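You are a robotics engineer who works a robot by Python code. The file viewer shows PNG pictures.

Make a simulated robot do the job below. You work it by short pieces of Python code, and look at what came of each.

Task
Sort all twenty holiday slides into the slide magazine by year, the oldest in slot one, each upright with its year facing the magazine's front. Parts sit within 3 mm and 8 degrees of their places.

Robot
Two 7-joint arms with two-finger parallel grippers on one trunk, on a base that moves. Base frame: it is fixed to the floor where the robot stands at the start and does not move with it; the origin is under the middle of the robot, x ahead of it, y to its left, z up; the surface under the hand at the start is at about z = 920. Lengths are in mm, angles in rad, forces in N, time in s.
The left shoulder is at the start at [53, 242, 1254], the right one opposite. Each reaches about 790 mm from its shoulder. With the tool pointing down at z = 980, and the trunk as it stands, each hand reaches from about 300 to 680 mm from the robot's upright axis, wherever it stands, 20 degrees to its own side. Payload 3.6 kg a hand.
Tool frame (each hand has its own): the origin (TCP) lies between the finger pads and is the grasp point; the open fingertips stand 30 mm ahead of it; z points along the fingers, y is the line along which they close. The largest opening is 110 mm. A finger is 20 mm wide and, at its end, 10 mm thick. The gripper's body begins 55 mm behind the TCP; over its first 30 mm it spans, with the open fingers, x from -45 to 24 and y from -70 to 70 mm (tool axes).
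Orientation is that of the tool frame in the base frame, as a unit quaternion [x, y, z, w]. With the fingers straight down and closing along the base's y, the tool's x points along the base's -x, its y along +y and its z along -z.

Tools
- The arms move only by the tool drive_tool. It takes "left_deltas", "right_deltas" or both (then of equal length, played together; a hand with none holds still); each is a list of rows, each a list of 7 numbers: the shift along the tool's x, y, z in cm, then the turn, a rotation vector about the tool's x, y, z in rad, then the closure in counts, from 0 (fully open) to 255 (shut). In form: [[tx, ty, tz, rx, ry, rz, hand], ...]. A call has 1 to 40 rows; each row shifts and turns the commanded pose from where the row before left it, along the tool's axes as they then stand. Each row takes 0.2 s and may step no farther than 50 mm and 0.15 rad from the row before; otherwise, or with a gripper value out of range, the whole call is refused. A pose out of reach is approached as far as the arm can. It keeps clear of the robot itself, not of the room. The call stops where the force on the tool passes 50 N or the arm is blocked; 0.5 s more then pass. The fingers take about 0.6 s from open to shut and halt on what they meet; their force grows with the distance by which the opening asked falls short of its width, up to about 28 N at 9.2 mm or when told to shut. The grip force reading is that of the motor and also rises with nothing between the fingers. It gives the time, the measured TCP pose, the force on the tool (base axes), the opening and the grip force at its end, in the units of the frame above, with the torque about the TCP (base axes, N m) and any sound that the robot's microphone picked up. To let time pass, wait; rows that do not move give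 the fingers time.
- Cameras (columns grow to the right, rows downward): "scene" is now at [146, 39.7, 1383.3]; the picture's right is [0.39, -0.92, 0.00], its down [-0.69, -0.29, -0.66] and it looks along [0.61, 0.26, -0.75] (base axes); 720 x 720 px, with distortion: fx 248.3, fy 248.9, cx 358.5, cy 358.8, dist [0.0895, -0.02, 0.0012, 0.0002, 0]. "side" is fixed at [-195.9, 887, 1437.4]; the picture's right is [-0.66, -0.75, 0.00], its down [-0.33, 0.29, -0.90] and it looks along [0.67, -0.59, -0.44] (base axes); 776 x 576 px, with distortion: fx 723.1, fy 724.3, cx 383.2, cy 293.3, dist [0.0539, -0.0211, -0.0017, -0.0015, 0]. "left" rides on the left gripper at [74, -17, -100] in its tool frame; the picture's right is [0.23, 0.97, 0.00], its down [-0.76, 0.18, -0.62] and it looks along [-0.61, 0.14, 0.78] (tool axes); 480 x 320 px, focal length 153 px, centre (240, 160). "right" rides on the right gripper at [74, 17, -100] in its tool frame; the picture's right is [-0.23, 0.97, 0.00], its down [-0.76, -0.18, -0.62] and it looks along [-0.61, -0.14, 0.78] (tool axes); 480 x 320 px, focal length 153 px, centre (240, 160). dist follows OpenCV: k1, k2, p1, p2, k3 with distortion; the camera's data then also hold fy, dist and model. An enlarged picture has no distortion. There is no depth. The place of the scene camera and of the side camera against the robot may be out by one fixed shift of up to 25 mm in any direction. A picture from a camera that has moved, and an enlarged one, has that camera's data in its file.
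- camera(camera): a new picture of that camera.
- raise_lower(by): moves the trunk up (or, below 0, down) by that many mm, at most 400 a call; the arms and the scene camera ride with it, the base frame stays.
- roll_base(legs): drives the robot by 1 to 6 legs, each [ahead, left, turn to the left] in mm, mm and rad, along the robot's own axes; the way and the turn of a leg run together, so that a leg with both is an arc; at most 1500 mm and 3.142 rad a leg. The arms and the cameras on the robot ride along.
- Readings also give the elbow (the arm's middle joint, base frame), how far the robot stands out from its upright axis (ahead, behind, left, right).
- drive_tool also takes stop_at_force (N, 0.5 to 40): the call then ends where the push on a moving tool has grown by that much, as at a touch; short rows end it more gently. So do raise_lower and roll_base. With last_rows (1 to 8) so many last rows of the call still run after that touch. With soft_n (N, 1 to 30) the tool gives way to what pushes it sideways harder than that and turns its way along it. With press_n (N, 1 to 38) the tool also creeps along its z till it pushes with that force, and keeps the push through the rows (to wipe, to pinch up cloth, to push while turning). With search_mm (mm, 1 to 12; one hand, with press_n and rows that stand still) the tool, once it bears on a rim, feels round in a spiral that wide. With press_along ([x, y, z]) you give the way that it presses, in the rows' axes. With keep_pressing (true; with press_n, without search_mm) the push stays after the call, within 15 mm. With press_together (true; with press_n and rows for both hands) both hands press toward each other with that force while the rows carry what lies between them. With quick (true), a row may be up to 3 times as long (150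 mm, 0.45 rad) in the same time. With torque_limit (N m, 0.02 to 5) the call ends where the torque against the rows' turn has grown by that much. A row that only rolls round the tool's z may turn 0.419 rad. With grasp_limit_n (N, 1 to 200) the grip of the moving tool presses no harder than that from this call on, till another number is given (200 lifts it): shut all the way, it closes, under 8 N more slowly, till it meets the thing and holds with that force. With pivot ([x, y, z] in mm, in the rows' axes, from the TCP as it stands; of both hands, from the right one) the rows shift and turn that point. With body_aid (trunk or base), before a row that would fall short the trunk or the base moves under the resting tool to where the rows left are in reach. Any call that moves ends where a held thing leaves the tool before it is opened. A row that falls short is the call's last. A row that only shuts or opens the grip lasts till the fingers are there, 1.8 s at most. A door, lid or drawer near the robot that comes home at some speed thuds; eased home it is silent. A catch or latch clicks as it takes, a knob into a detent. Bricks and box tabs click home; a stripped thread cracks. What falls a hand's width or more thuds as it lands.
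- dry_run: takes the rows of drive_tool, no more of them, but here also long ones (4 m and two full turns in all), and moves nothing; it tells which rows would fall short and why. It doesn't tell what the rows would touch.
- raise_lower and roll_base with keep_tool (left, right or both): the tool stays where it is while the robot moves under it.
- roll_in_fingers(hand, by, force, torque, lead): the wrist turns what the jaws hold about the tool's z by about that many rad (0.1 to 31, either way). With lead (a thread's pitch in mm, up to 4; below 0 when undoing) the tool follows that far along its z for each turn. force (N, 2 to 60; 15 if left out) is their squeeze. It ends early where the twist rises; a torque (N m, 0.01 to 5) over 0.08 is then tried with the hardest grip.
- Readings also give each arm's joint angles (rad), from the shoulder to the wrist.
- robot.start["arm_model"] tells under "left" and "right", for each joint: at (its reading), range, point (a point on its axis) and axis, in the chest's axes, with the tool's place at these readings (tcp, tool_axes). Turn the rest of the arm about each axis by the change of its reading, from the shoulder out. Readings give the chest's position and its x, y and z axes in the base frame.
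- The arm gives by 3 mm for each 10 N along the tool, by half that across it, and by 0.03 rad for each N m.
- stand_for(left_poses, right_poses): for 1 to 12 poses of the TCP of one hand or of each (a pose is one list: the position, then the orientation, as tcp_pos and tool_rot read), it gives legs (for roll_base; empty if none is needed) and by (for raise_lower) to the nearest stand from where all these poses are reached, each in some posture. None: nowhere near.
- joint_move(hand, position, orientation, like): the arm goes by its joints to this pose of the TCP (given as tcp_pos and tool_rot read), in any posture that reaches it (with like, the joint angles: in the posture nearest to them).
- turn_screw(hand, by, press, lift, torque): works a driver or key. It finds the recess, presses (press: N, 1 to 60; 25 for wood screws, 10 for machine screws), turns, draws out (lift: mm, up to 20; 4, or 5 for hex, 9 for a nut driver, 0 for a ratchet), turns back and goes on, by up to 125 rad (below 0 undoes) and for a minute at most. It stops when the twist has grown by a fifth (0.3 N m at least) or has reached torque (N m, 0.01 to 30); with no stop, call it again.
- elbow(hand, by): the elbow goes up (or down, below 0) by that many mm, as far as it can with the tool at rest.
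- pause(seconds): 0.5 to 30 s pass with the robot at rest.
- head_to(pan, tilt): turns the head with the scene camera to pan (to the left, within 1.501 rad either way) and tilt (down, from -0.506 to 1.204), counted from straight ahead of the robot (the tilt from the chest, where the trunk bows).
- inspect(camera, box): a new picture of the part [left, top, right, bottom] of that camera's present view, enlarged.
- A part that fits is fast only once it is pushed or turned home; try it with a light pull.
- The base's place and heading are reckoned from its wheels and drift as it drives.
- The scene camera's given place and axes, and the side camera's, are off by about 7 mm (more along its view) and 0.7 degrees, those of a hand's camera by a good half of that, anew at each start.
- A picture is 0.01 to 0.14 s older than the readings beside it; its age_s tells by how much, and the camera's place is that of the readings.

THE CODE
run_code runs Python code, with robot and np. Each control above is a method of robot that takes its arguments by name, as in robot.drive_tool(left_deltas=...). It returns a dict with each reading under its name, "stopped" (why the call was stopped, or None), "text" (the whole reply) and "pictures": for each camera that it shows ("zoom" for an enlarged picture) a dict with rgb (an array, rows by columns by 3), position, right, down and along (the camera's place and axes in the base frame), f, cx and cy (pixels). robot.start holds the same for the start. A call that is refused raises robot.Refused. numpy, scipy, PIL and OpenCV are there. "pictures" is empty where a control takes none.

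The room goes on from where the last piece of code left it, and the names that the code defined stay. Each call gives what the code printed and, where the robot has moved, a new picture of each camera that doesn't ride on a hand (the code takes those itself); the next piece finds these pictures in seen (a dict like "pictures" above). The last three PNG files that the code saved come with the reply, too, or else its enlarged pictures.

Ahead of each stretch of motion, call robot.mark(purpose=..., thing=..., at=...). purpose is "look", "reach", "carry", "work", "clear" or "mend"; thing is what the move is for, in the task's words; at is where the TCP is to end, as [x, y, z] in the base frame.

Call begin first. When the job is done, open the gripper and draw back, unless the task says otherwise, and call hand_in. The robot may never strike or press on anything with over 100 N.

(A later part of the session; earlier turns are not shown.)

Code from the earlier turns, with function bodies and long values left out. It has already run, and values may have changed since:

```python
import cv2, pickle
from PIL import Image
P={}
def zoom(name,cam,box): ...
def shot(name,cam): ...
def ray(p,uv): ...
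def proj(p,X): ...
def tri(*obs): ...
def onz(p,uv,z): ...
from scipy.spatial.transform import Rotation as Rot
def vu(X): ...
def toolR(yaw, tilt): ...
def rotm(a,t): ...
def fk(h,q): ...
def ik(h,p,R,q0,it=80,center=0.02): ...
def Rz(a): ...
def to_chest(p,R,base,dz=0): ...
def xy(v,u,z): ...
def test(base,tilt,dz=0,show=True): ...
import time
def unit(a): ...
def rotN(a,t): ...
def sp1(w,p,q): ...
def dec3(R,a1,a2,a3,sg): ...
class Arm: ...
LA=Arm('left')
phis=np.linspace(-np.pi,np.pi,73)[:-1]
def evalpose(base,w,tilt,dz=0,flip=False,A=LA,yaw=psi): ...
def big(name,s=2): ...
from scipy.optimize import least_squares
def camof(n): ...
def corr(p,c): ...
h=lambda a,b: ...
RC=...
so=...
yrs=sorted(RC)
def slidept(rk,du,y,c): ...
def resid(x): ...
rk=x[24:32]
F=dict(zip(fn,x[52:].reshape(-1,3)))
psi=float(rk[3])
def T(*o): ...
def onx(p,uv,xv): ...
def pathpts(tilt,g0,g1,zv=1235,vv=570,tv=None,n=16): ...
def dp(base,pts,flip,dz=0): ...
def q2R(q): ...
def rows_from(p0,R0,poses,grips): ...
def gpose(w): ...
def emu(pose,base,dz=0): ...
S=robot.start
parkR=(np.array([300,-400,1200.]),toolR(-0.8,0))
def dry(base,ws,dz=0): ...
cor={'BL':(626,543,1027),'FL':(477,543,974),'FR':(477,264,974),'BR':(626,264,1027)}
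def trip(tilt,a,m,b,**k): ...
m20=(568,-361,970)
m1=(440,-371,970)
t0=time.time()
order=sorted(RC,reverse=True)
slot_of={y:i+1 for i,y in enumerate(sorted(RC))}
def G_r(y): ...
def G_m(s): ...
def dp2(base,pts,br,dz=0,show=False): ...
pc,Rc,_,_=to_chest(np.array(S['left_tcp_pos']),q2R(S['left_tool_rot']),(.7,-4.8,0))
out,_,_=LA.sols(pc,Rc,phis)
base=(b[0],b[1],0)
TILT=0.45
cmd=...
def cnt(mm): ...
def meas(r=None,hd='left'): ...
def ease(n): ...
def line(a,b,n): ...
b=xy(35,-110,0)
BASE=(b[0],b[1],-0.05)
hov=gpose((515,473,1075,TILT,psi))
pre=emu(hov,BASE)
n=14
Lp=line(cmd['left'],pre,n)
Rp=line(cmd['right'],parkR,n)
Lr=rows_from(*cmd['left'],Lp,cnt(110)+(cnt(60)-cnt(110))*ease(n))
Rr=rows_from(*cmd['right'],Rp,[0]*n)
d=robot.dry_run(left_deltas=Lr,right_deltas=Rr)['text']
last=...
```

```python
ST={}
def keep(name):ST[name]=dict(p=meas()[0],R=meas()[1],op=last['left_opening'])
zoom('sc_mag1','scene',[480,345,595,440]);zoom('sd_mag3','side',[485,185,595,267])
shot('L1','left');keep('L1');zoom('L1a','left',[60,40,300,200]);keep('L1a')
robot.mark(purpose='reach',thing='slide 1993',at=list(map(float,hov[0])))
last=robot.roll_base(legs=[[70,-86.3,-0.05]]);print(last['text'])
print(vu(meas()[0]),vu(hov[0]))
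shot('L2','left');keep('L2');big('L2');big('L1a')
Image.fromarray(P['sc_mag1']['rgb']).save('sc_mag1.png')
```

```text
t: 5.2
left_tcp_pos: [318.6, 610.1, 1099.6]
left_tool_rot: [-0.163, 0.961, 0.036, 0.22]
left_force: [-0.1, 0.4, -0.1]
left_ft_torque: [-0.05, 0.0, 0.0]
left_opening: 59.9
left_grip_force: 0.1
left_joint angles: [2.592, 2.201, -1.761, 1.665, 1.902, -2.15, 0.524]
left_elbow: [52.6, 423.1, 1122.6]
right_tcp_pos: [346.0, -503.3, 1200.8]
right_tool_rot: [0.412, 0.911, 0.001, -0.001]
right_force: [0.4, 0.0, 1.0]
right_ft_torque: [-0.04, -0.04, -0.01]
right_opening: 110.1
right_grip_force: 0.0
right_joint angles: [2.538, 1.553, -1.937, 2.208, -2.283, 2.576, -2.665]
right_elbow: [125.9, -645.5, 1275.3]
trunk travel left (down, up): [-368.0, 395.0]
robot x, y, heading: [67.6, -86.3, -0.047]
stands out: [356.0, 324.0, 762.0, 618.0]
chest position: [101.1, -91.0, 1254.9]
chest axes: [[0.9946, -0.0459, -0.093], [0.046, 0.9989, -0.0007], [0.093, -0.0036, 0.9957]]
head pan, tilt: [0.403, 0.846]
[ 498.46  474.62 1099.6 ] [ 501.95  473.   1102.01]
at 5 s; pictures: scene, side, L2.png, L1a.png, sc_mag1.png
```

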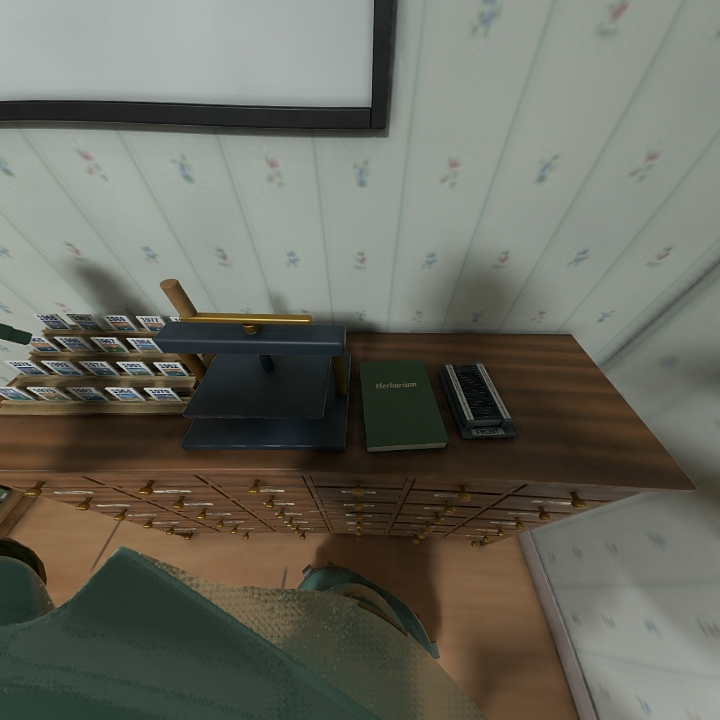

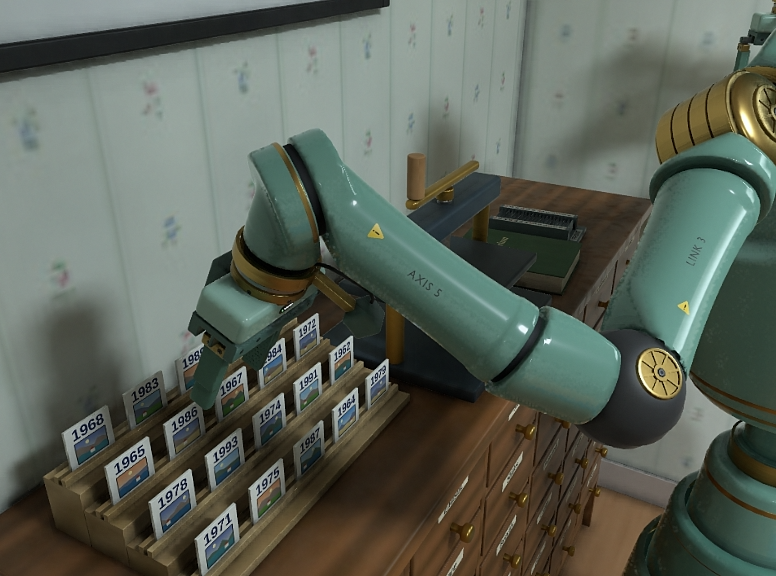

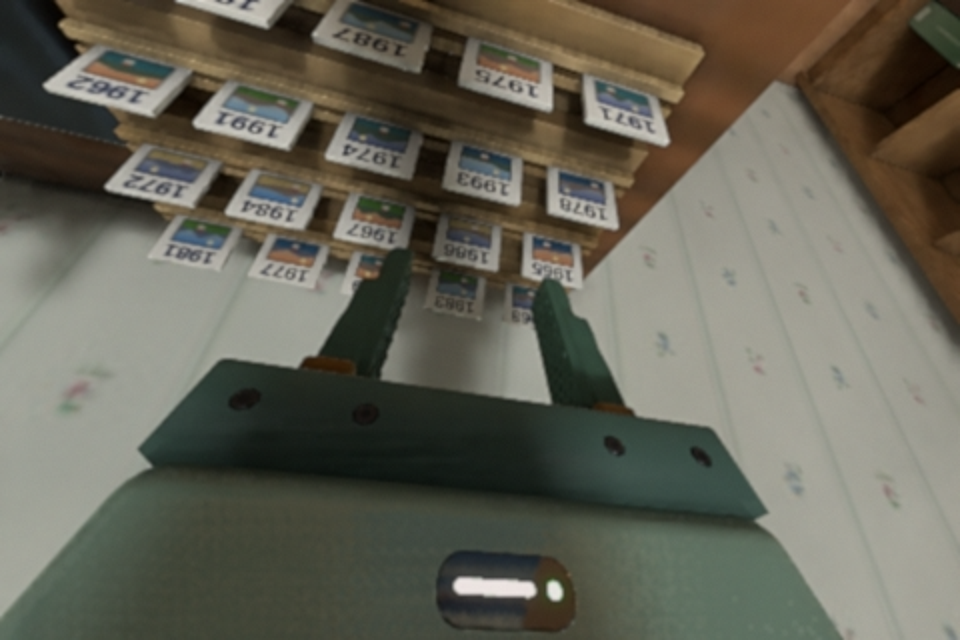

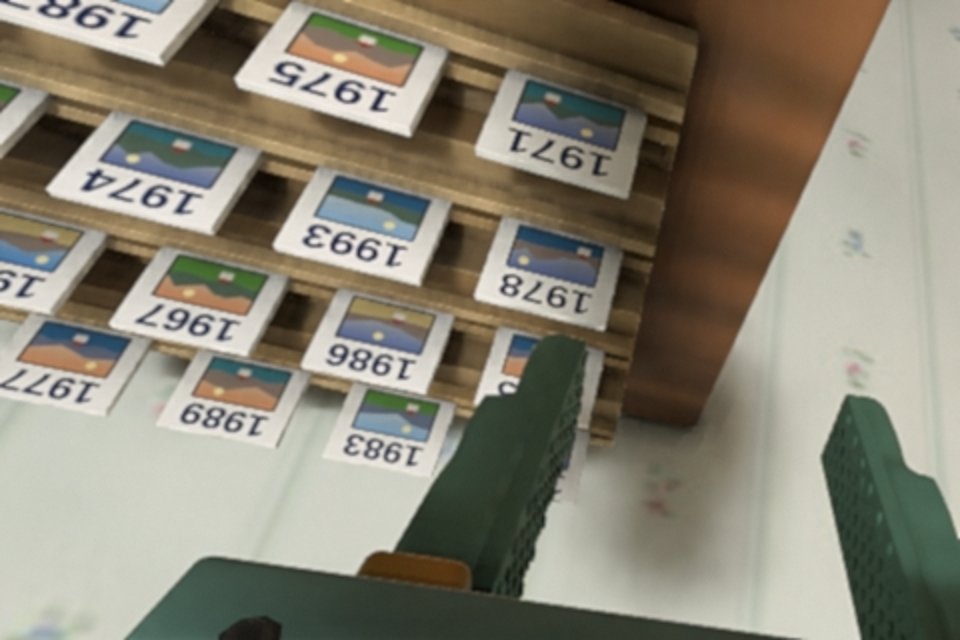

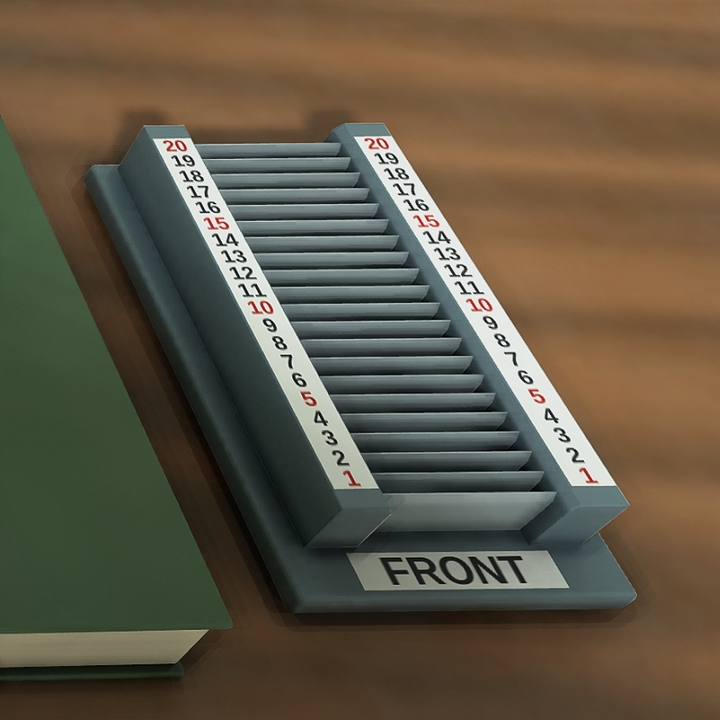

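```python
tiles={'L2a':[205,60,325,140],'L2b':[225,10,345,90],'L2c':[135,0,255,80],'L2d':[135,55,255,135],'L2e':[20,15,170,115],'L2f':[170,110,290,190]}
for k,bx in tiles.items():zoom(k,'left',bx);keep(k)
def mosaic(names,fn,cols=2,s=1,imgs=None):
    ims=imgs or [P[n]['rgb'] for n in names];H=max(i.shape[0] for i in ims);W=max(i.shape[1] for i in ims)
    M=np.zeros((H*((len(ims)+cols-1)//cols),W*cols,3),np.uint8)
    for j,i in enumerate(ims):M[j//cols*H:j//cols*H+i.shape[0],j%cols*W:j%cols*W+i.shape[1]]=i
    im=Image.fromarray(M)
    if s!=1:im=im.resize((int(im.width*s),int(im.height*s)),Image.BICUBIC)
    im.save(fn)
import os
for k in tiles:os.remove(k+'.png')
big('L2f',3);big('L2a',2)
for n in('L0','L1a','L2a'):
    p=P[n];tp,tR=(ST[n]['p'],ST[n]['R']) if n in ST else meas(S)
    print(n,tR.T@(p['position']-tp),(tR.T@p['right']).round(4).tolist(),(tR.T@p['along']).round(4).tolist(),p['f'],p['cx'],p['cy'])
print(last['left_tool_rot'])
for i in range(3):
    r=robot.camera(camera='left');print(r.keys(),r['pictures']['left']['position'],r['pictures']['left']['along'].tolist())
```

```text
L0 [ 74.1  -15.8  -99.33] [0.2281, 0.9737, 0.0003] [-0.6066, 0.1418, 0.7823] 153.4 240.0 160.0
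L1a [ 73.62 -17.01 -99.97] [0.2277, 0.9737, 0.0001] [-0.6066, 0.1417, 0.7823] 306.7 360.0 240.0
L2a [  71.92  -17.23 -100.29] [0.2266, 0.974, -0.0005] [-0.6072, 0.1418, 0.7818] 613.5 140.0 400.0
[-0.163, 0.961, 0.036, 0.22]
dict_keys(['stopped', 'text', 'taken', 'pictures']) [ 221.9  558.3 1158.7] [0.7909, 0.4247, -0.4405]
dict_keys(['stopped', 'text', 'taken', 'pictures']) [ 221.9  558.3 1158.7] [0.7909, 0.4247, -0.4405]
dict_keys(['stopped', 'text', 'taken', 'pictures']) [ 221.9  558.3 1158.7] [0.7909, 0.4247, -0.4405]
at 5 s; pictures: L2f.png, L2a.png
```

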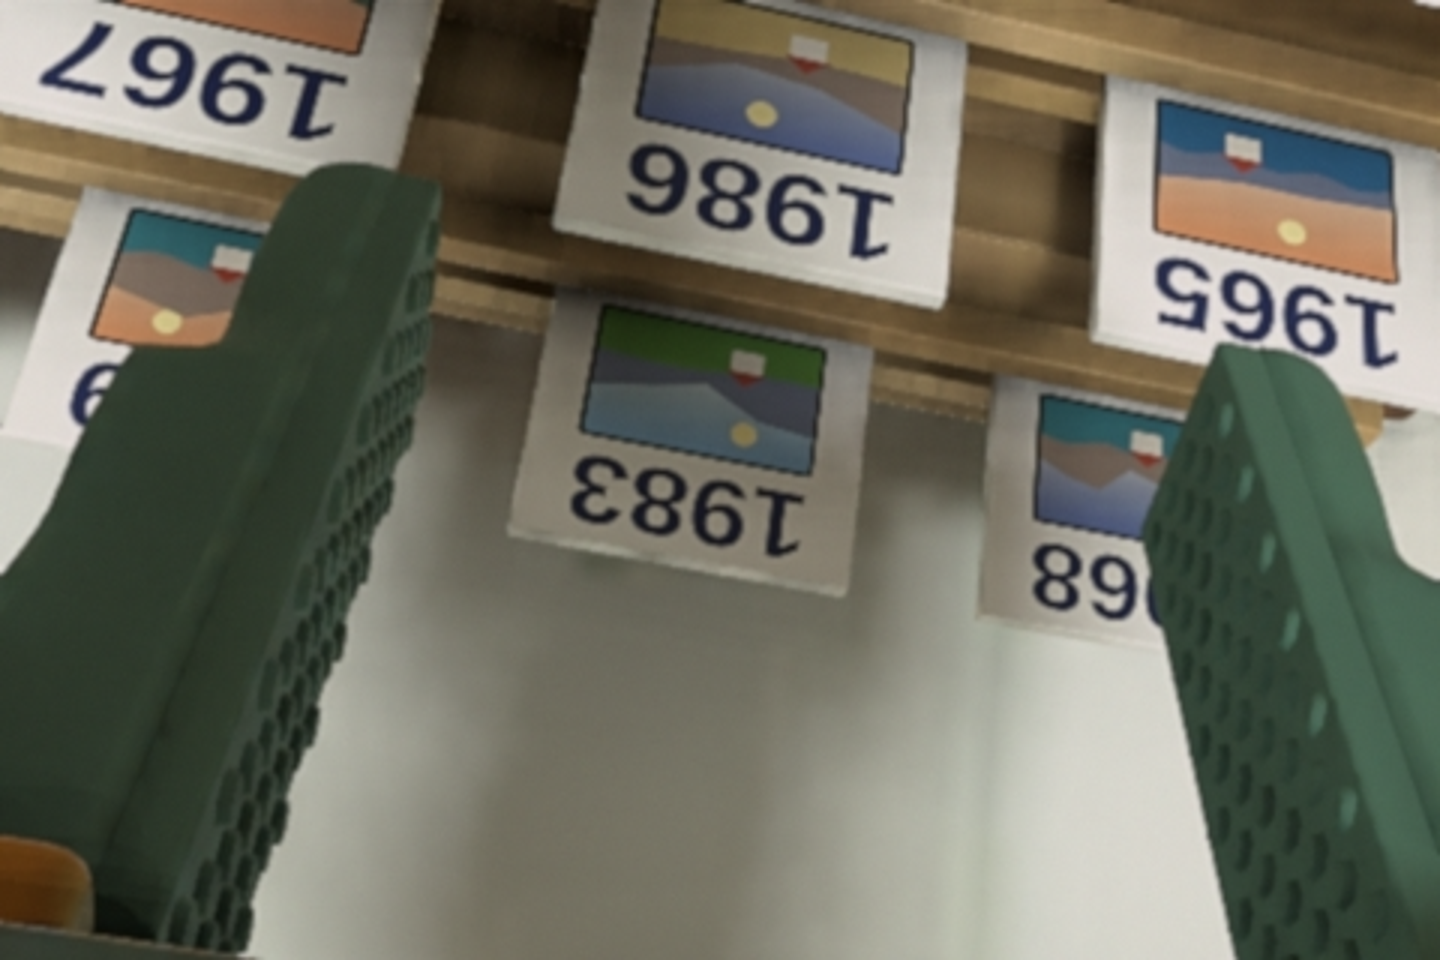

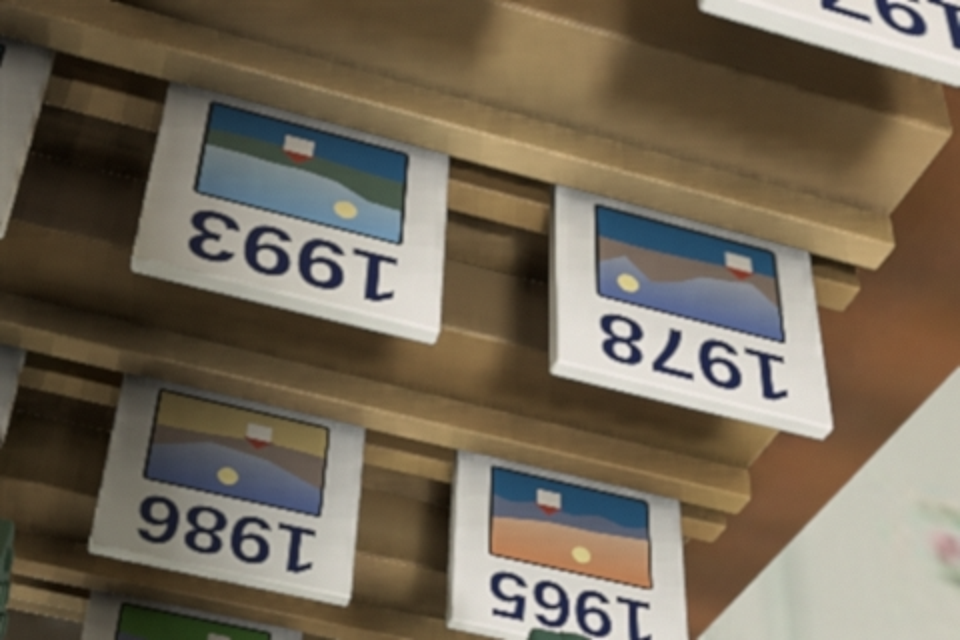

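```python
from scipy.ndimage import map_coordinates, gaussian_filter
def orth(M):U,_,Vt=np.linalg.svd(M);return U@Vt
def camR(p):return orth(np.column_stack([p['right'],p['down'],p['along']]))
_r=unit([0.2277,0.9737,0.0]);_a=unit([-0.6066,0.1417,0.7823]);RM=orth(np.column_stack([_r,np.cross(_a,_r),_a]));PM=np.array([74,-17,-100.])
def toolpose(p):R=camR(p)@RM.T;return p['position']-R@PM,R
def hcam(p,c,frame=None):
    tp,tR=toolpose(p) if frame is None else frame
    Rc=tR@Rot.from_rotvec(c[3:6]).as_matrix()@RM;q=dict(p);q['position']=tp+tR@(PM+c[:3]);q['right'],q['down'],q['along']=Rc.T;return q
I3=(np.zeros(3),np.eye(3))
def drift(p,d):
    R=Rz(d[2]);q=dict(p);q['position']=R@p['position']+[d[0],d[1],0]
    for k in('right','down','along'):q[k]=R@p[k]
    return q
for n in('L0','L1a','L2a'):print(n,toolpose(P[n])[0],ST[n]['p'] if n in ST else S['left_tcp_pos'])
def gray(p):
    if 'g' not in p:p['g']=gaussian_filter(p['rgb'].astype(float).mean(2)*.5+p['rgb'].min(2)*.5,0.7)
    return p['g']
def findedges(p,cam,A,B,inside,rng=4,n=8,thr=4,lo=.12,hi=.88):
    # brighter side is toward 3D point 'inside'
    g=gray(p);a,b,c=proj(cam,np.array([A,B,inside]));L=np.linalg.norm(b-a)
    if L<6 or min((np.array([A,B])-cam['position'])@cam['along'])<20:return np.zeros((0,2))
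    t=(b-a)/L;nn=np.array([-t[1],t[0]]);nn*=np.sign((c-a)@nn);out=[];s=np.arange(-rng-1,rng+1.01,.25)
    for f in np.linspace(lo,hi,n):
        m=a+(b-a)*f
        if not(rng+3<m[0]<g.shape[1]-rng-4 and rng+3<m[1]<g.shape[0]-rng-4):continue
        pts=m+s[:,None,None]*nn+np.arange(-2,3)[None,:,None]*t
        pr=map_coordinates(g,[pts[...,1],pts[...,0]],order=1).mean(1);d=(pr[4:]-pr[:-4]);i=d.argmax()
        if d[i]<thr or i<2 or i>len(d)-3:continue
        w=np.clip(d[max(0,i-5):i+6]-d[i]*.6,0,None);out.append(m+nn*(w@s[2:-2][max(0,i-5):i+6])/w.sum())
    return np.array(out).reshape(-1,2)
def linedist(cam,A,B,inside,pts):
    a,b,c=proj(cam,np.array([A,B,inside]));t=unit(b-a);nn=np.array([-t[1],t[0]]);nn*=np.sign((c-a)@nn);return (pts-a)@nn
def slidesegs(o,R,sh,campos):
    # o: top centre; R cols: v,u,z ; sh: w,t,a,zt,zb
    w,t,a,zt,zb=sh;f=lambda v,u,z:o+R@np.array([v,u,z]);c=R.T@(campos-o);sg=[]
    sg.append((f(t/2,-w/2,0),f(t/2,w/2,0),f(t/2,0,-10),0))
    for s_ in(1,-1):
        vv=t/2 if c[1]*s_>w/2 else -t/2
        sg.append((f(vv,s_*w/2,0),f(vv,s_*w/2,-38),f(vv,0,-20),0))
        sg.append((f(-t/2,s_*a,-zt),f(-t/2,s_*a,-zb),f(-t/2,s_*25,-25),1))
    sg.append((f(-t/2,-a,-zt),f(-t/2,a,-zt),f(-t/2,0,0),1));sg.append((f(-t/2,-a,-zb),f(-t/2,a,-zb),f(-t/2,0,-60),1))
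    return sg
h3=lambda a,b:(a/3-1/3,b/3-1/3)
man=[(93,'L2a',(131,271),(435,345)),(78,'L2a',(551,374),(822,440)),(86,'L2a',(89,552),(347,607)),(62,'L2',(43,88),(149,117)),(71,'L2',(584,123),(665,147)),(81,'L2',(148,259),(220,271)),(75,'L2',(458,88),(551,112)),
(75,'L1a',(236,92),(411,137)),(71,'L1a',(475,154),(628,199)),(74,'L1a',(47,190),(218,236)),(93,'L1a',(273,245),(420,286)),(78,'L1a',(474,298),(606,331)),(83,'L1a',(322,458),(431,477))]
mo=[(y,n,c,h(*uv)) for y,n,a,b in man for c,uv in(('BR',a),('BL',b))]+[o for o in so if o[1][:2]=='L0']
fing=[('L2f',h3(440,184),(10,-1,29.95)),('L2f',h3(1217,345),(10,1,29.95)),('L2f',h3(1144,535),(-10,1,29.95)),('L1a',h(585,345),(10,-1,29.95)),('L1a',h(848,395),(10,1,29.95)),('L1a',h(821,458),(-10,1,29.95)),
('L0z',(134,101),(10,-1,54.95)),('L0z',(135,132),(-10,-1,54.95)),('L0z',(335,143),(10,1,54.95)),('L0z',(322,168),(-10,1,54.95))]
def unpack(x):return x[:6],x[6:9],x[9:17],x[17:21],x[21:23],x[23]
def cams(x,names):
    c,d=x[:6],x[6:9];return {n:(drift(hcam(P[n],c),d) if n[:2] in('L0','L1') else hcam(P[n],c)) for n in names}
def base_res(x):
    c,d,rk_,sh,bias,go=unpack(x);r=[]
    for n,uv,(fx,sg,hw) in fing:r+=list((proj(hcam(P[n],c,I3),[fx,sg*(hw+go),30])-uv)/1.2)
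    return r+list(c[:3]/3)+list(c[3:]/.006)+[d[0]/8,d[1]/8,d[2]/.015,go/.5,(rk_[7]-50)/.3,(sh[0]-3)/.3]+list(bias/.5)
def res1(x):
    c,d,rk_,sh,bias,go=unpack(x);Cs=cams(x,{o[1] for o in mo});r=base_res(x)+list((sh[1:]-[17,17,40])/1)
    for y,n,cn,uv in mo:r+=list(proj(Cs[n],slidept(rk_,np.zeros(20),y,cn))-uv)
    return np.array(r)
x=np.r_[np.zeros(9),rk,3,17,17,40,0,0,0];s=least_squares(res1,x,loss='soft_l1',x_scale='jac');x=s.x
print(s.cost,len(s.fun));print(x[:3],x[3:6]*57.3,x[6:8],x[8]*57.3,x[9:17],x[12],x[17:]);print(s.fun[:20])
def overlay(p,cam,segs,s=2,pts=None):
    im=cv2.resize(p['rgb'],None,fx=s,fy=s,interpolation=cv2.INTER_CUBIC).copy()
    for sg in segs:
        a,b=(proj(cam,np.array(sg[:2]))+.5)*s-.5
        if np.abs([a,b]).max()<1e4:cv2.line(im,tuple(np.round(a*8).astype(int).tolist()),tuple(np.round(b*8).astype(int).tolist()),(255,0,0),1,cv2.LINE_AA,3)
    return im
def racksegs(x,cam,ys):
    c,d,rk_,sh,bias,go=unpack(x);return [sg for y in ys for sg in slidesegs(slidept(rk_,np.zeros(20),y,None),Rz(rk_[3]),[rk_[7],*sh],cam['position'])]
cm=cams(x,['L2a'])['L2a'];Image.fromarray(overlay(P['L2a'],cm,racksegs(x,cm,yrs))).save('ov.png')
```

```text
L0 [ 386.7   414.81 1250.14] [386.8, 413.6, 1250.8]
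L1a [ 219.74  710.32 1100.85] [ 219.4  710.2 1100.7]
L2a [ 320.37  610.48 1100.85] [ 318.6  610.1 1099.6]
27.77887369425254 169
[2.57 0.66 2.82] [-0.31 -0.08  0.06] [-1.17  0.03] -0.16051350743288578 [277.97 669.37 980.65   0.33  49.73  18.21  69.98  50.11] 0.32613312545780776 [ 3.   17.   17.   40.    0.    0.    0.96]
[ 0.34 -0.62  1.27 -0.69 -1.15  1.04  0.94 -1.76 -0.28 -0.27 -0.37  0.73 -0.22  0.14 -0.47  1.93  0.42 -0.23 -0.81  1.21]
at 5 s; pictures: ov.png
```

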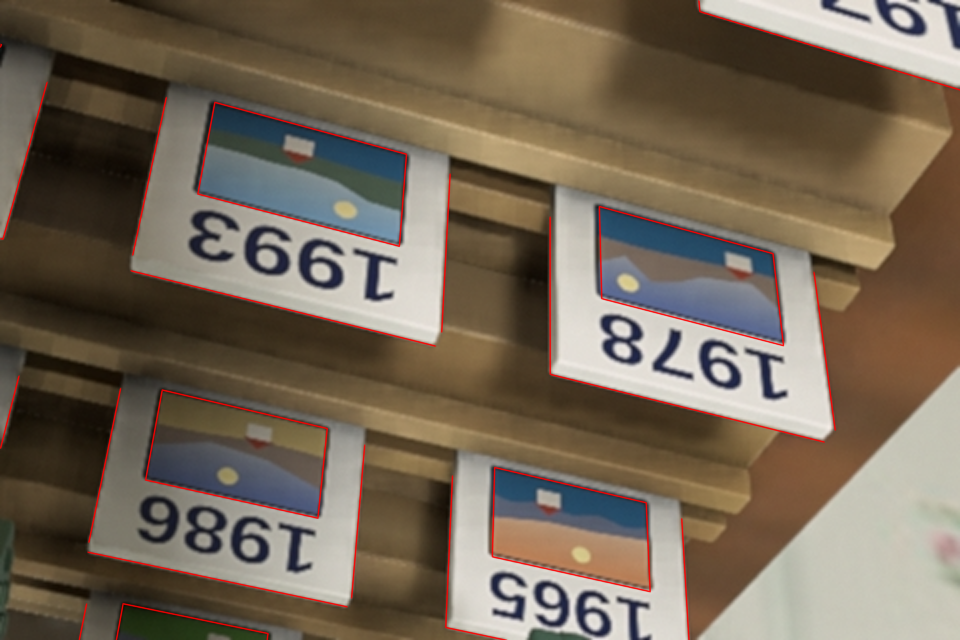

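```python
rack_imgs=['L0a','L0b','L1a','L2a','L2b','L2c','L2d','L2e','L2f']
def collect(x,names,ys_of=lambda n:yrs,rng=3):
    Cs=cams(x,names);obs=[]
    for n in names:
        for y in ys_of(n):
            sg=racksegs(x,Cs[n],[y]);e=[findedges(P[n],Cs[n],*s_[:3],rng=rng,n=6,thr=6) for s_ in sg]
            if n[:2]=='L0':e=[ei if s_[3]==0 else ei[:0] for ei,s_ in zip(e,sg)]
            if sum(map(len,e))>5:obs.append((n,y,e))
    return obs
def res2(x,obs):
    c,d,rk_,sh,bias,go=unpack(x);Cs=cams(x,{o[0] for o in obs});r=[np.array(base_res(x)),(rk_[4:7]-[50,18,70])/.15]
    for n,y,e in obs:
        for s_,pts in zip(racksegs(x,Cs[n],[y]),e):
            if len(pts):r.append((linedist(Cs[n],*s_[:3],pts)-bias[s_[3]])/0.8)
    return np.concatenate(r)
t0=time.time()
for it in range(2):
    obs=collect(x,rack_imgs);s=least_squares(res2,x,args=(obs,),loss='cauchy',x_scale='jac',max_nfev=12);x=s.x
    print(s.cost,len(s.fun),np.median(np.abs(s.fun))*.8);print(x[:3],x[3:6]*57.3,x[6:8],x[8]*57.3,x[9:17],x[12],x[17:],time.time()-t0);print(s.fun[:20])
cov=np.linalg.inv(s.jac.T@s.jac);print(np.sqrt(np.diag(cov)))
```

```text
173.07119941020153 1809 0.13831019453836574
[2.64 1.43 1.9 ] [-0.07  0.07  0.28] [ 0.11 -0.13] -0.04301332888766778 [277.67 668.75 980.72   0.33  49.84  18.14  69.88  49.8 ] 0.3250642042346335 [ 3.01 17.75 17.15 40.51 -0.07  0.08  1.16] 8.020326614379883
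[ 0.01 -0.58  1.41 -0.91 -0.67  0.78  0.78 -1.74 -0.21 -0.38 -0.13  0.6  -0.04  0.29 -0.21  1.94  0.45 -0.39 -0.63  1.06]
166.92857996004125 1919 0.14005055731217023
[2.66 1.49 1.84] [-0.05  0.07  0.29] [ 0.11 -0.09] -0.041915582767571506 [277.67 668.73 980.7    0.32  49.83  18.16  69.88  49.75] 0.32494277743081185 [ 3.02 17.76 17.14 40.51 -0.09  0.08  1.17] 11.434970140457153
[-0.01 -0.6   1.39 -0.93 -0.67  0.74  0.77 -1.75 -0.21 -0.39 -0.13  0.58 -0.02  0.28 -0.2   1.92  0.44 -0.4  -0.64  1.05]
[0.34 0.25 0.5  0.   0.   0.   0.26 0.21 0.   0.4  0.32 0.47 0.   0.04 0.08 0.03 0.09 0.06 0.04 0.1  0.11 0.08 0.1  0.24]
at 5 s; pictures: none, as the robot has not moved
```

```python
XC=x.copy();CH=XC[:6];RK=XC[9:17];SH=[RK[7],*XC[17:21]];psi=float(RK[3])
DELTA,DEPTH=3.5,8.
def grasp_pose(o,yaw,delta=None,depth=None):
    delta=DELTA if delta is None else delta;depth=DEPTH if depth is None else depth
    R=toolR(yaw,TILT);A=o+Rz(yaw)@[delta,0,-depth];return A-30*R[:,2]+10*R[:,0],R
def now():
    return toolpose(robot.camera(camera='left')['pictures']['left'])
def perr(tgt,cur=None,yaw=None):
    cur=cur or now();M=Rz(psi if yaw is None else yaw).T
    return M@(cur[0]-tgt[0]),M@Rot.from_matrix(cur[1]@tgt[1].T).as_rotvec()*57.3
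def go(poses,grips,start=None,**k):
    global last
    start=start or now()
    if np.isscalar(grips):grips=[grips]*len(poses)
    last=robot.drive_tool(left_deltas=rows_from(*start,poses,grips),**k)
    if last['stopped']:print('STOPPED',last['stopped'])
    return last
def brief():print('t',last['t'],'F',last['left_force'],'op',last['left_opening'],'gf',last['left_grip_force'],'elb',vu(last['left_elbow']).round(),'q',last['left_joint angles'],[l for l in last['text'].split('\n') if 'sound' in l or 'heard' in l or 'short' in l])
o93=slidept(RK,np.zeros(20),93,None);g=grasp_pose(o93,psi);c0=now();print(vu(g[0]),vu(c0[0]))
robot.mark(purpose='reach',thing='slide 1993',at=list(map(float,g[0])))
go(line(c0,g,7),cnt(60));brief();print(perr(g))
zoom('Lg','left',[180,95,300,175]);big('Lg');zoom('sd_g','side',[160,380,300,500])
```

```text
[ 507.91  475.2  1013.53] [ 498.5   476.25 1100.85]
t 6.9 F [-0.8, -0.2, -0.1] op 59.9 gf 0.0 elb [ 171.  371. 1096.] q [2.59, 2.293, -1.958, 1.618, 1.688, -1.813, 0.298] []
(array([ 1.61, -0.93, -0.11]), array([-0.19,  0.04,  0.14]))
at 7 s; pictures: scene, side, Lg.png, sd_g.png
```

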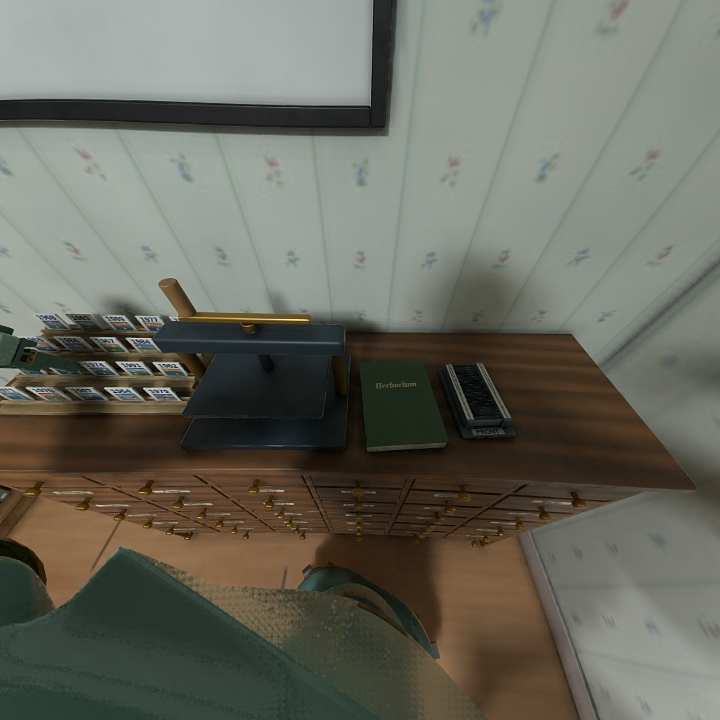

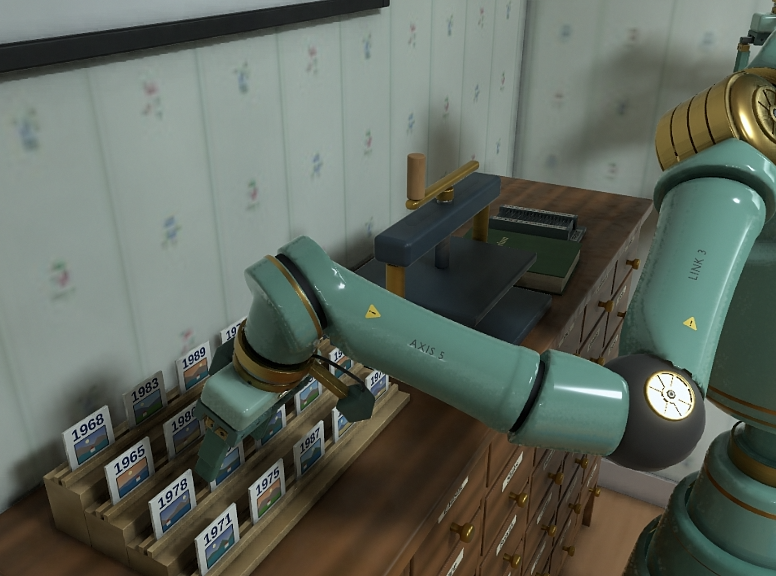

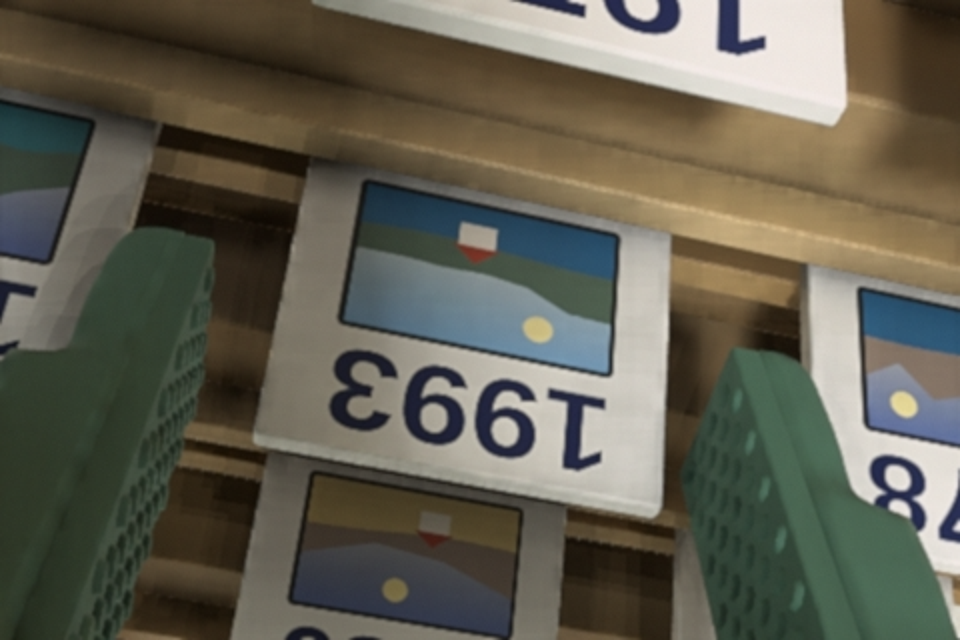

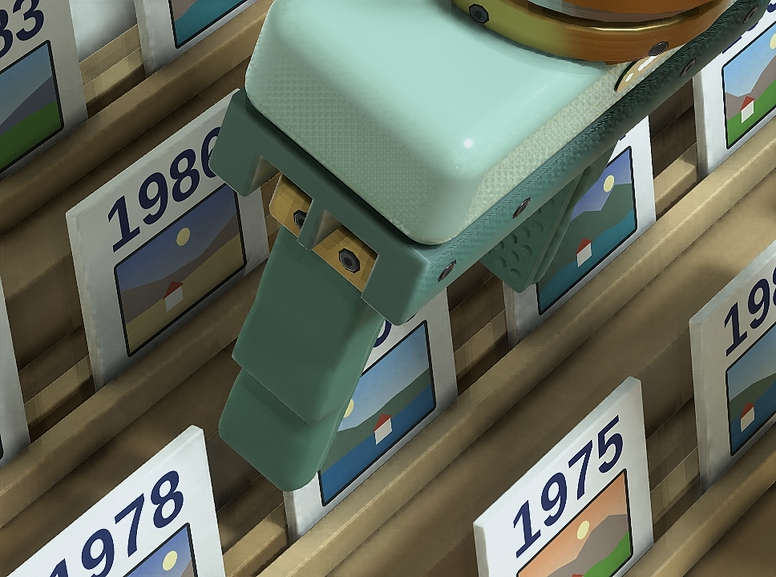

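```python
def fit_slide(p,cam,o,R,rsig=(.05,.05,.05),rngs=(9,4,2.5),skip=(),osig=5):
    z=np.zeros(6);rsig=np.array(rsig)
    def sg(z):return slidesegs(o+R@z[:3],R@Rot.from_rotvec(z[3:]).as_matrix(),SH,cam['position'])
    for rng in rngs:
        e=[findedges(p,cam,*s_[:3],rng=rng,n=12,thr=5) if i not in skip else np.zeros((0,2)) for i,s_ in enumerate(sg(z))]
        def f(z):return np.concatenate([(linedist(cam,*s_[:3],pts)-XC[21+s_[3]])/.4 for s_,pts in zip(sg(z),e) if len(pts)]+[z[3:]/rsig,z[:3]/osig])
        s=least_squares(f,z,loss='soft_l1' if rng>5 else 'cauchy',x_scale=[1,1,1,.03,.03,.03]);z=s.x
    rr=np.abs(s.fun[:-6])*.4
    return z,dict(n=len(rr),inl=int((rr<.8).sum()),med=round(float(np.median(rr)),2)),sg(z)
cam=hcam(P['Lg'],CH)
for rs in(.05,.002):
    z,inf,sg=fit_slide(P['Lg'],cam,o93,Rz(psi),rsig=[rs]*3);print(z[:3],z[3:]*57.3,inf)
print(toolpose(P['Lg'])[0]-meas()[0])
# FK from joint readings as a third opinion
def fkw(r):
    t,R,pp,_=fk('left',r['left_joint angles']);CA=np.array(r['chest axes']).T;return CA@t+r['chest position']
print(toolpose(P['Lg'])[0]-fkw(last), toolpose(P['L0'])[0]-fkw(S))
```

```text
[0.32 0.74 0.06] [-0.14 -0.06 -0.07] {'n': 84, 'inl': 84, 'med': 0.07}
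[0.36 0.72 0.04] [-0.08 -0.02  0.01] {'n': 84, 'inl': 84, 'med': 0.06}
[3.04 1.82 0.92]
[1.69 1.04 1.25] [1.13 0.28 0.22]
at 7 s; pictures: none, as the robot has not moved
```

```python
o93m=o93+Rz(psi)@z[:3];g=grasp_pose(o93m,psi);c0=now()
GH=46.
robot.mark(purpose='reach',thing='slide 1993',at=list(map(float,g[0])))
go([g]*4,[cnt(57),cnt(53),cnt(GH),cnt(GH)]);brief();print(perr(g),now()[0]-meas()[0])
zoom('Lh','left',[190,95,300,168]);big('Lh')
def nominal_in_tool():
    p,R=grasp_pose(np.zeros(3),0);return -R.T@p,R.T
def inhand(p,**k):
    o,R=nominal_in_tool();z,inf,sg=fit_slide(p,hcam(p,CH,I3),o,R,**k);return z,inf,sg
z,inf,sg=inhand(P['Lh']);print(z[:3],z[3:]*57.3,inf)
```

```text
t 8.1 F [-0.3, 0.2, 0.3] op 49.5 gf 9.3 elb [ 171.  371. 1096.] q [2.587, 2.292, -1.953, 1.616, 1.684, -1.81, 0.286] []
(array([ 0.69, -0.35, -0.69]), array([ 0.27,  0.03, -0.2 ])) [2.31 0.17 0.87]
[-0.59 -0.27 -0.04] [-0.41 -0.21  0.06] {'n': 84, 'inl': 83, 'med': 0.12}
at 8 s; pictures: scene, side, Lh.png
```

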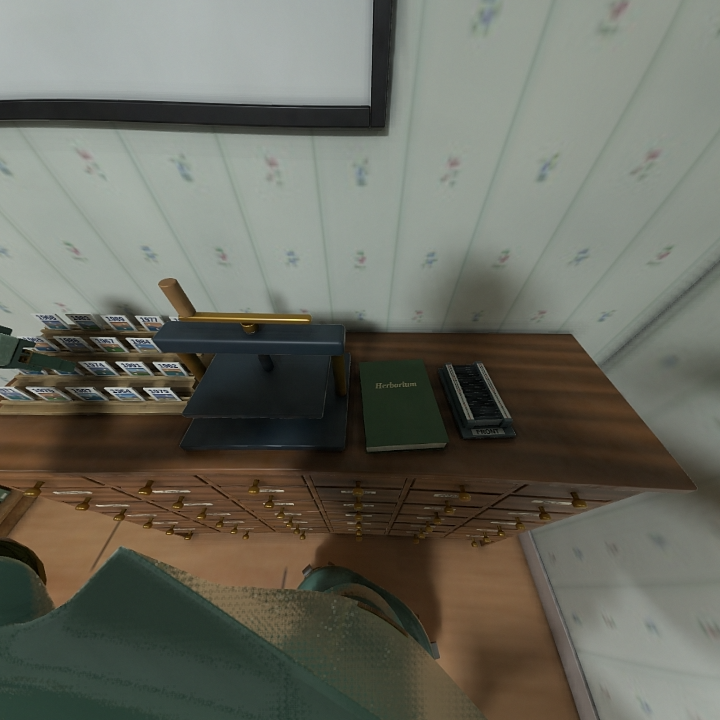

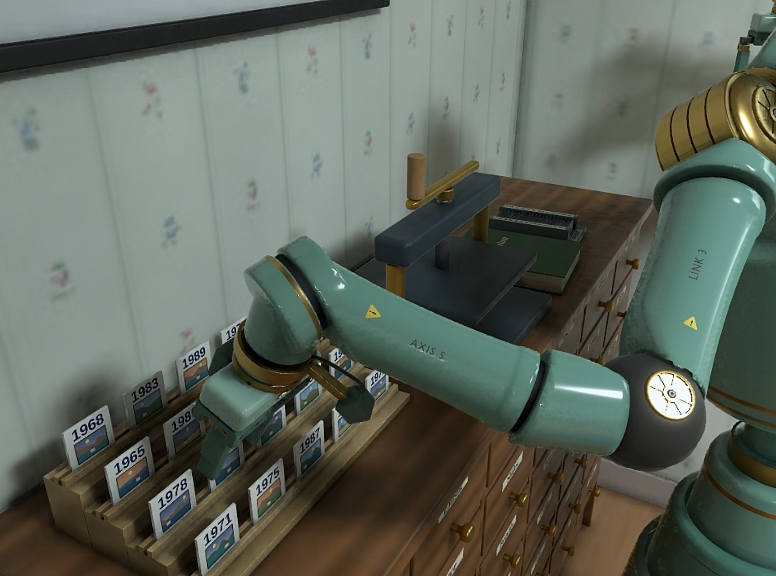

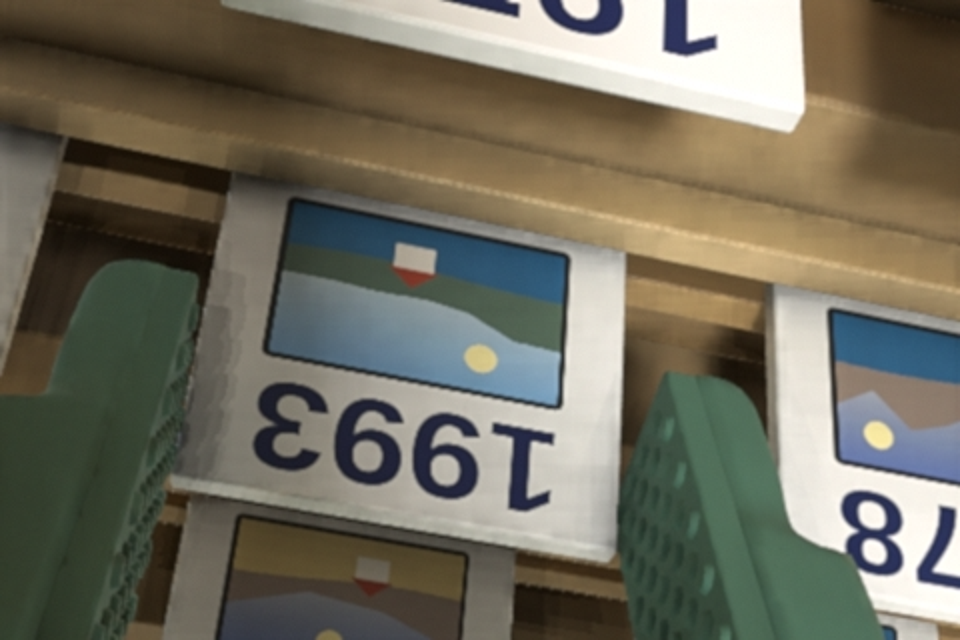

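```python
from scipy.interpolate import BSpline
lc=(F['LFo']+F['LFi']+F['RFi']+F['RFo'])/4;lb=(F['LBo']+F['LBi']+F['RBi']+F['RBo'])/4
MAG=dict(o=lc+(lb-lc)/40,yaw=float(np.arctan2(*(lb-lc)[1::-1])),pitch=float(np.linalg.norm(lb-lc)/20),floor=-26.)
print(MAG)
def slot_top(s):return MAG['o']+Rz(MAG['yaw'])@[(s-1)*MAG['pitch'],0,MAG['floor']+50]
def rack_top(y):return slidept(RK,np.zeros(20),y,None)
def arc(Gr,Gm,up_r=35,up_m=10):
    a,b=vu(Gr),vu(Gm);k=np.clip((a[1]-264)/280,0,1);Z=np.array([0,0,1.])
    c=[a+Z*up_r,np.r_[a[:2],1120+50*(1-k)-0*k],[a[0]*.35+575*.65,250+70*k,1225-15*k],[578,131,1225],[575,-80,1222],[b[0]*.8+575*.2,b[1]+50,1150],b+Z*(up_m+50),b+Z*up_m]
    c=np.array(c,float);n=len(c);kn=np.r_[[0]*3,np.linspace(0,1,n-2),[1]*3]
    pts=np.vstack([a+np.outer(np.linspace(0,up_r,20)[:-1],Z),BSpline(kn,c,3)(np.linspace(0,1,400)),b+np.outer(np.linspace(up_m,0,10)[1:],Z)])
    return np.array([xy(*p) for p in pts])
def timing(L,vmax=47,acc=11):
    # rows for a rest-to-rest move with a smooth ramp
    for n in range(2,41):
        i=np.arange(n)+.5;m=np.minimum(i,n-i);nr=vmax/acc*1.3
        v=vmax*np.where(m<nr,np.sin(np.pi/2*np.clip(m/nr,0,1))**1.5,1)
        if v.sum()>=L:return np.cumsum(v)/v.sum()
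    raise ValueError('too long')
def along(pts,pa,pb):
    # poses along a polyline of slide-top points, from pose pa to pose pb
    s=np.r_[0,np.cumsum(np.linalg.norm(np.diff(pts,axis=0),axis=1))];L=s[-1];f=timing(L)
    oa,ob=pa[0]-pts[0],pb[0]-pts[-1];rv=Rot.from_matrix(pa[1].T@pb[1]).as_rotvec();out=[]
    for t in f:
        w=np.clip((t*L-70)/(L-160),0,1);w=w*w*(3-2*w)
        out.append((np.array([np.interp(t*L,s,pts[:,j]) for j in range(3)])+oa+(ob-oa)*w,pa[1]@Rot.from_rotvec(rv*w).as_matrix()))
    return out
def boxpts(lo,hi,st=6):
    ax=[np.linspace(l,u,max(2,int((u-l)/st)+1)) for l,u in zip(lo,hi)];G=np.stack(np.meshgrid(*ax,indexing='ij'),-1).reshape(-1,3)
    return G[((G==np.array(lo))|(G==np.array(hi))).any(1)]
HAND=np.vstack([boxpts((-10,25,-55),(10,46,5)),boxpts((-10,-46,-55),(10,-25,5)),boxpts((-10,25,5),(10,40,30)),boxpts((-10,-40,5),(10,-25,30)),boxpts((-24,-57,-110),(24,57,-50)),boxpts((-62,-25,-125),(-24,25,-60)),boxpts((50,-36,-130),(98,2,-85)),boxpts((-42,-42,-160),(42,42,-110))])
o_,R_=nominal_in_tool();SLIDE=boxpts((-1.5,-25,-50),(1.5,25,0))@R_.T+o_
OBS={'bar':((472,-105,1083),(522,200,1114)),'knob':((486,119,1140),(511,144,1200)),'lever':((490,-40,1114),(506,140,1156)),'press':((378,-103,900),(620,196,940)),'platen':((398,-68,1000),(598,164,1022)),'post':((484,160,930),(510,190,1090)),'book':((385,-292,900),(595,-120,952)),'wall':((700,-900,0),(900,900,2000))}
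def vus(X):return X@Rz(psi)
def dbox(X,b):return np.linalg.norm(np.maximum(np.maximum(np.array(b[0])-X,X-np.array(b[1])),0),axis=-1)
def dense(poses,k=3):
    return [(a[0]+(b[0]-a[0])*t,a[1]) for a,b in zip(poses[:-1],poses[1:]) for t in np.arange(k)/k]
def clear(poses,held=True,others=()):
    X=vus(np.vstack([np.vstack([HAND,SLIDE] if held else [HAND])@R.T+p for p,R in dense(poses)]))
    d={k:round(float(dbox(X,b).min())) for k,b in OBS.items()};X=X[X[:,2]<1070]
    if len(others):d['slides']=round(min(float(dbox(X,(vu(rack_top(y))+[-1.5,-25,-50],vu(rack_top(y))+[1.5,25,0])).min()) for y in others),1)
    return d
def armclear(poses):
    CA=np.array(last['chest axes']).T;c=np.array(last['chest position']);worst=(999,)
    for p,R in poses:
        o=LA.sols(CA.T@(p-c),CA.T@R,phis)
        if o is None:return 'out of reach'
        (q,mg)=o[0][0];k=(mg>0)&(q[:,2]<0)&(q[:,4]>0)
        if not k.any():return 'none'
        E=vus(o[1][k]@CA.T+c);W=vu(p-190*R[:,2]);Sh=vu(CA@LA.S+c);t=np.linspace(0,1,10)[:,None,None]
        X=np.concatenate([Sh+(E-Sh)*t,E+(W-E)*t])
        for nm,b in OBS.items():
            d=dbox(X,b).min(0);i=d.argmin()
            if d[i]<worst[0]:worst=(round(float(d[i])),nm,vu(p).round().tolist(),E[i].round().tolist())
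    return worst
for i,y in enumerate(order):
    Gr=rack_top(y);Gm=slot_top(slot_of[y])+[0,0,34]
    ps=along(arc(Gr,Gm),grasp_pose(Gr,psi),grasp_pose(Gm,MAG['yaw']))
    d=clear(ps,True,order[i+1:]);print(y,len(ps),{k:v for k,v in d.items() if v<45},armclear(ps))
```

```text
{'o': array([ 535.86, -209.19,  955.55]), 'yaw': 0.4093266186429494, 'pitch': 6.754099286650361, 'floor': -26.0}
93 28 {'knob': 42, 'book': 43, 'slides': 4.9} none
91 26 {'knob': 41, 'book': 44, 'slides': 4.9} none
89 26 {'book': 44, 'slides': 4.9} none
87 27 {'knob': 34, 'slides': 4.9} none
86 28 {'slides': 4.9} none
84 25 {'slides': 4.9} none
83 27 {'slides': 4.9} none
81 24 {'bar': 28, 'post': 40, 'slides': 4.9} none
79 26 {'bar': 16, 'knob': 31, 'press': 40, 'post': 32, 'slides': 4.9} none
78 29 {'knob': 42, 'slides': 32.2} none
77 25 {'slides': 32.6} none
75 29 {'knob': 36, 'slides': 4.9} none
74 27 {'knob': 42, 'slides': 32.5} none
72 25 {'bar': 9, 'post': 19, 'slides': 32.2} none
71 30 {'bar': 44, 'knob': 37} none
68 29 {'bar': 43, 'slides': 32.2} none
67 27 {'bar': 42} none
65 29 {'bar': 41} none
64 27 {'bar': 41, 'knob': 33} none
62 26 {'bar': 8, 'knob': 39, 'post': 19} none
at 8 s; pictures: none, as the robot has not moved
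```

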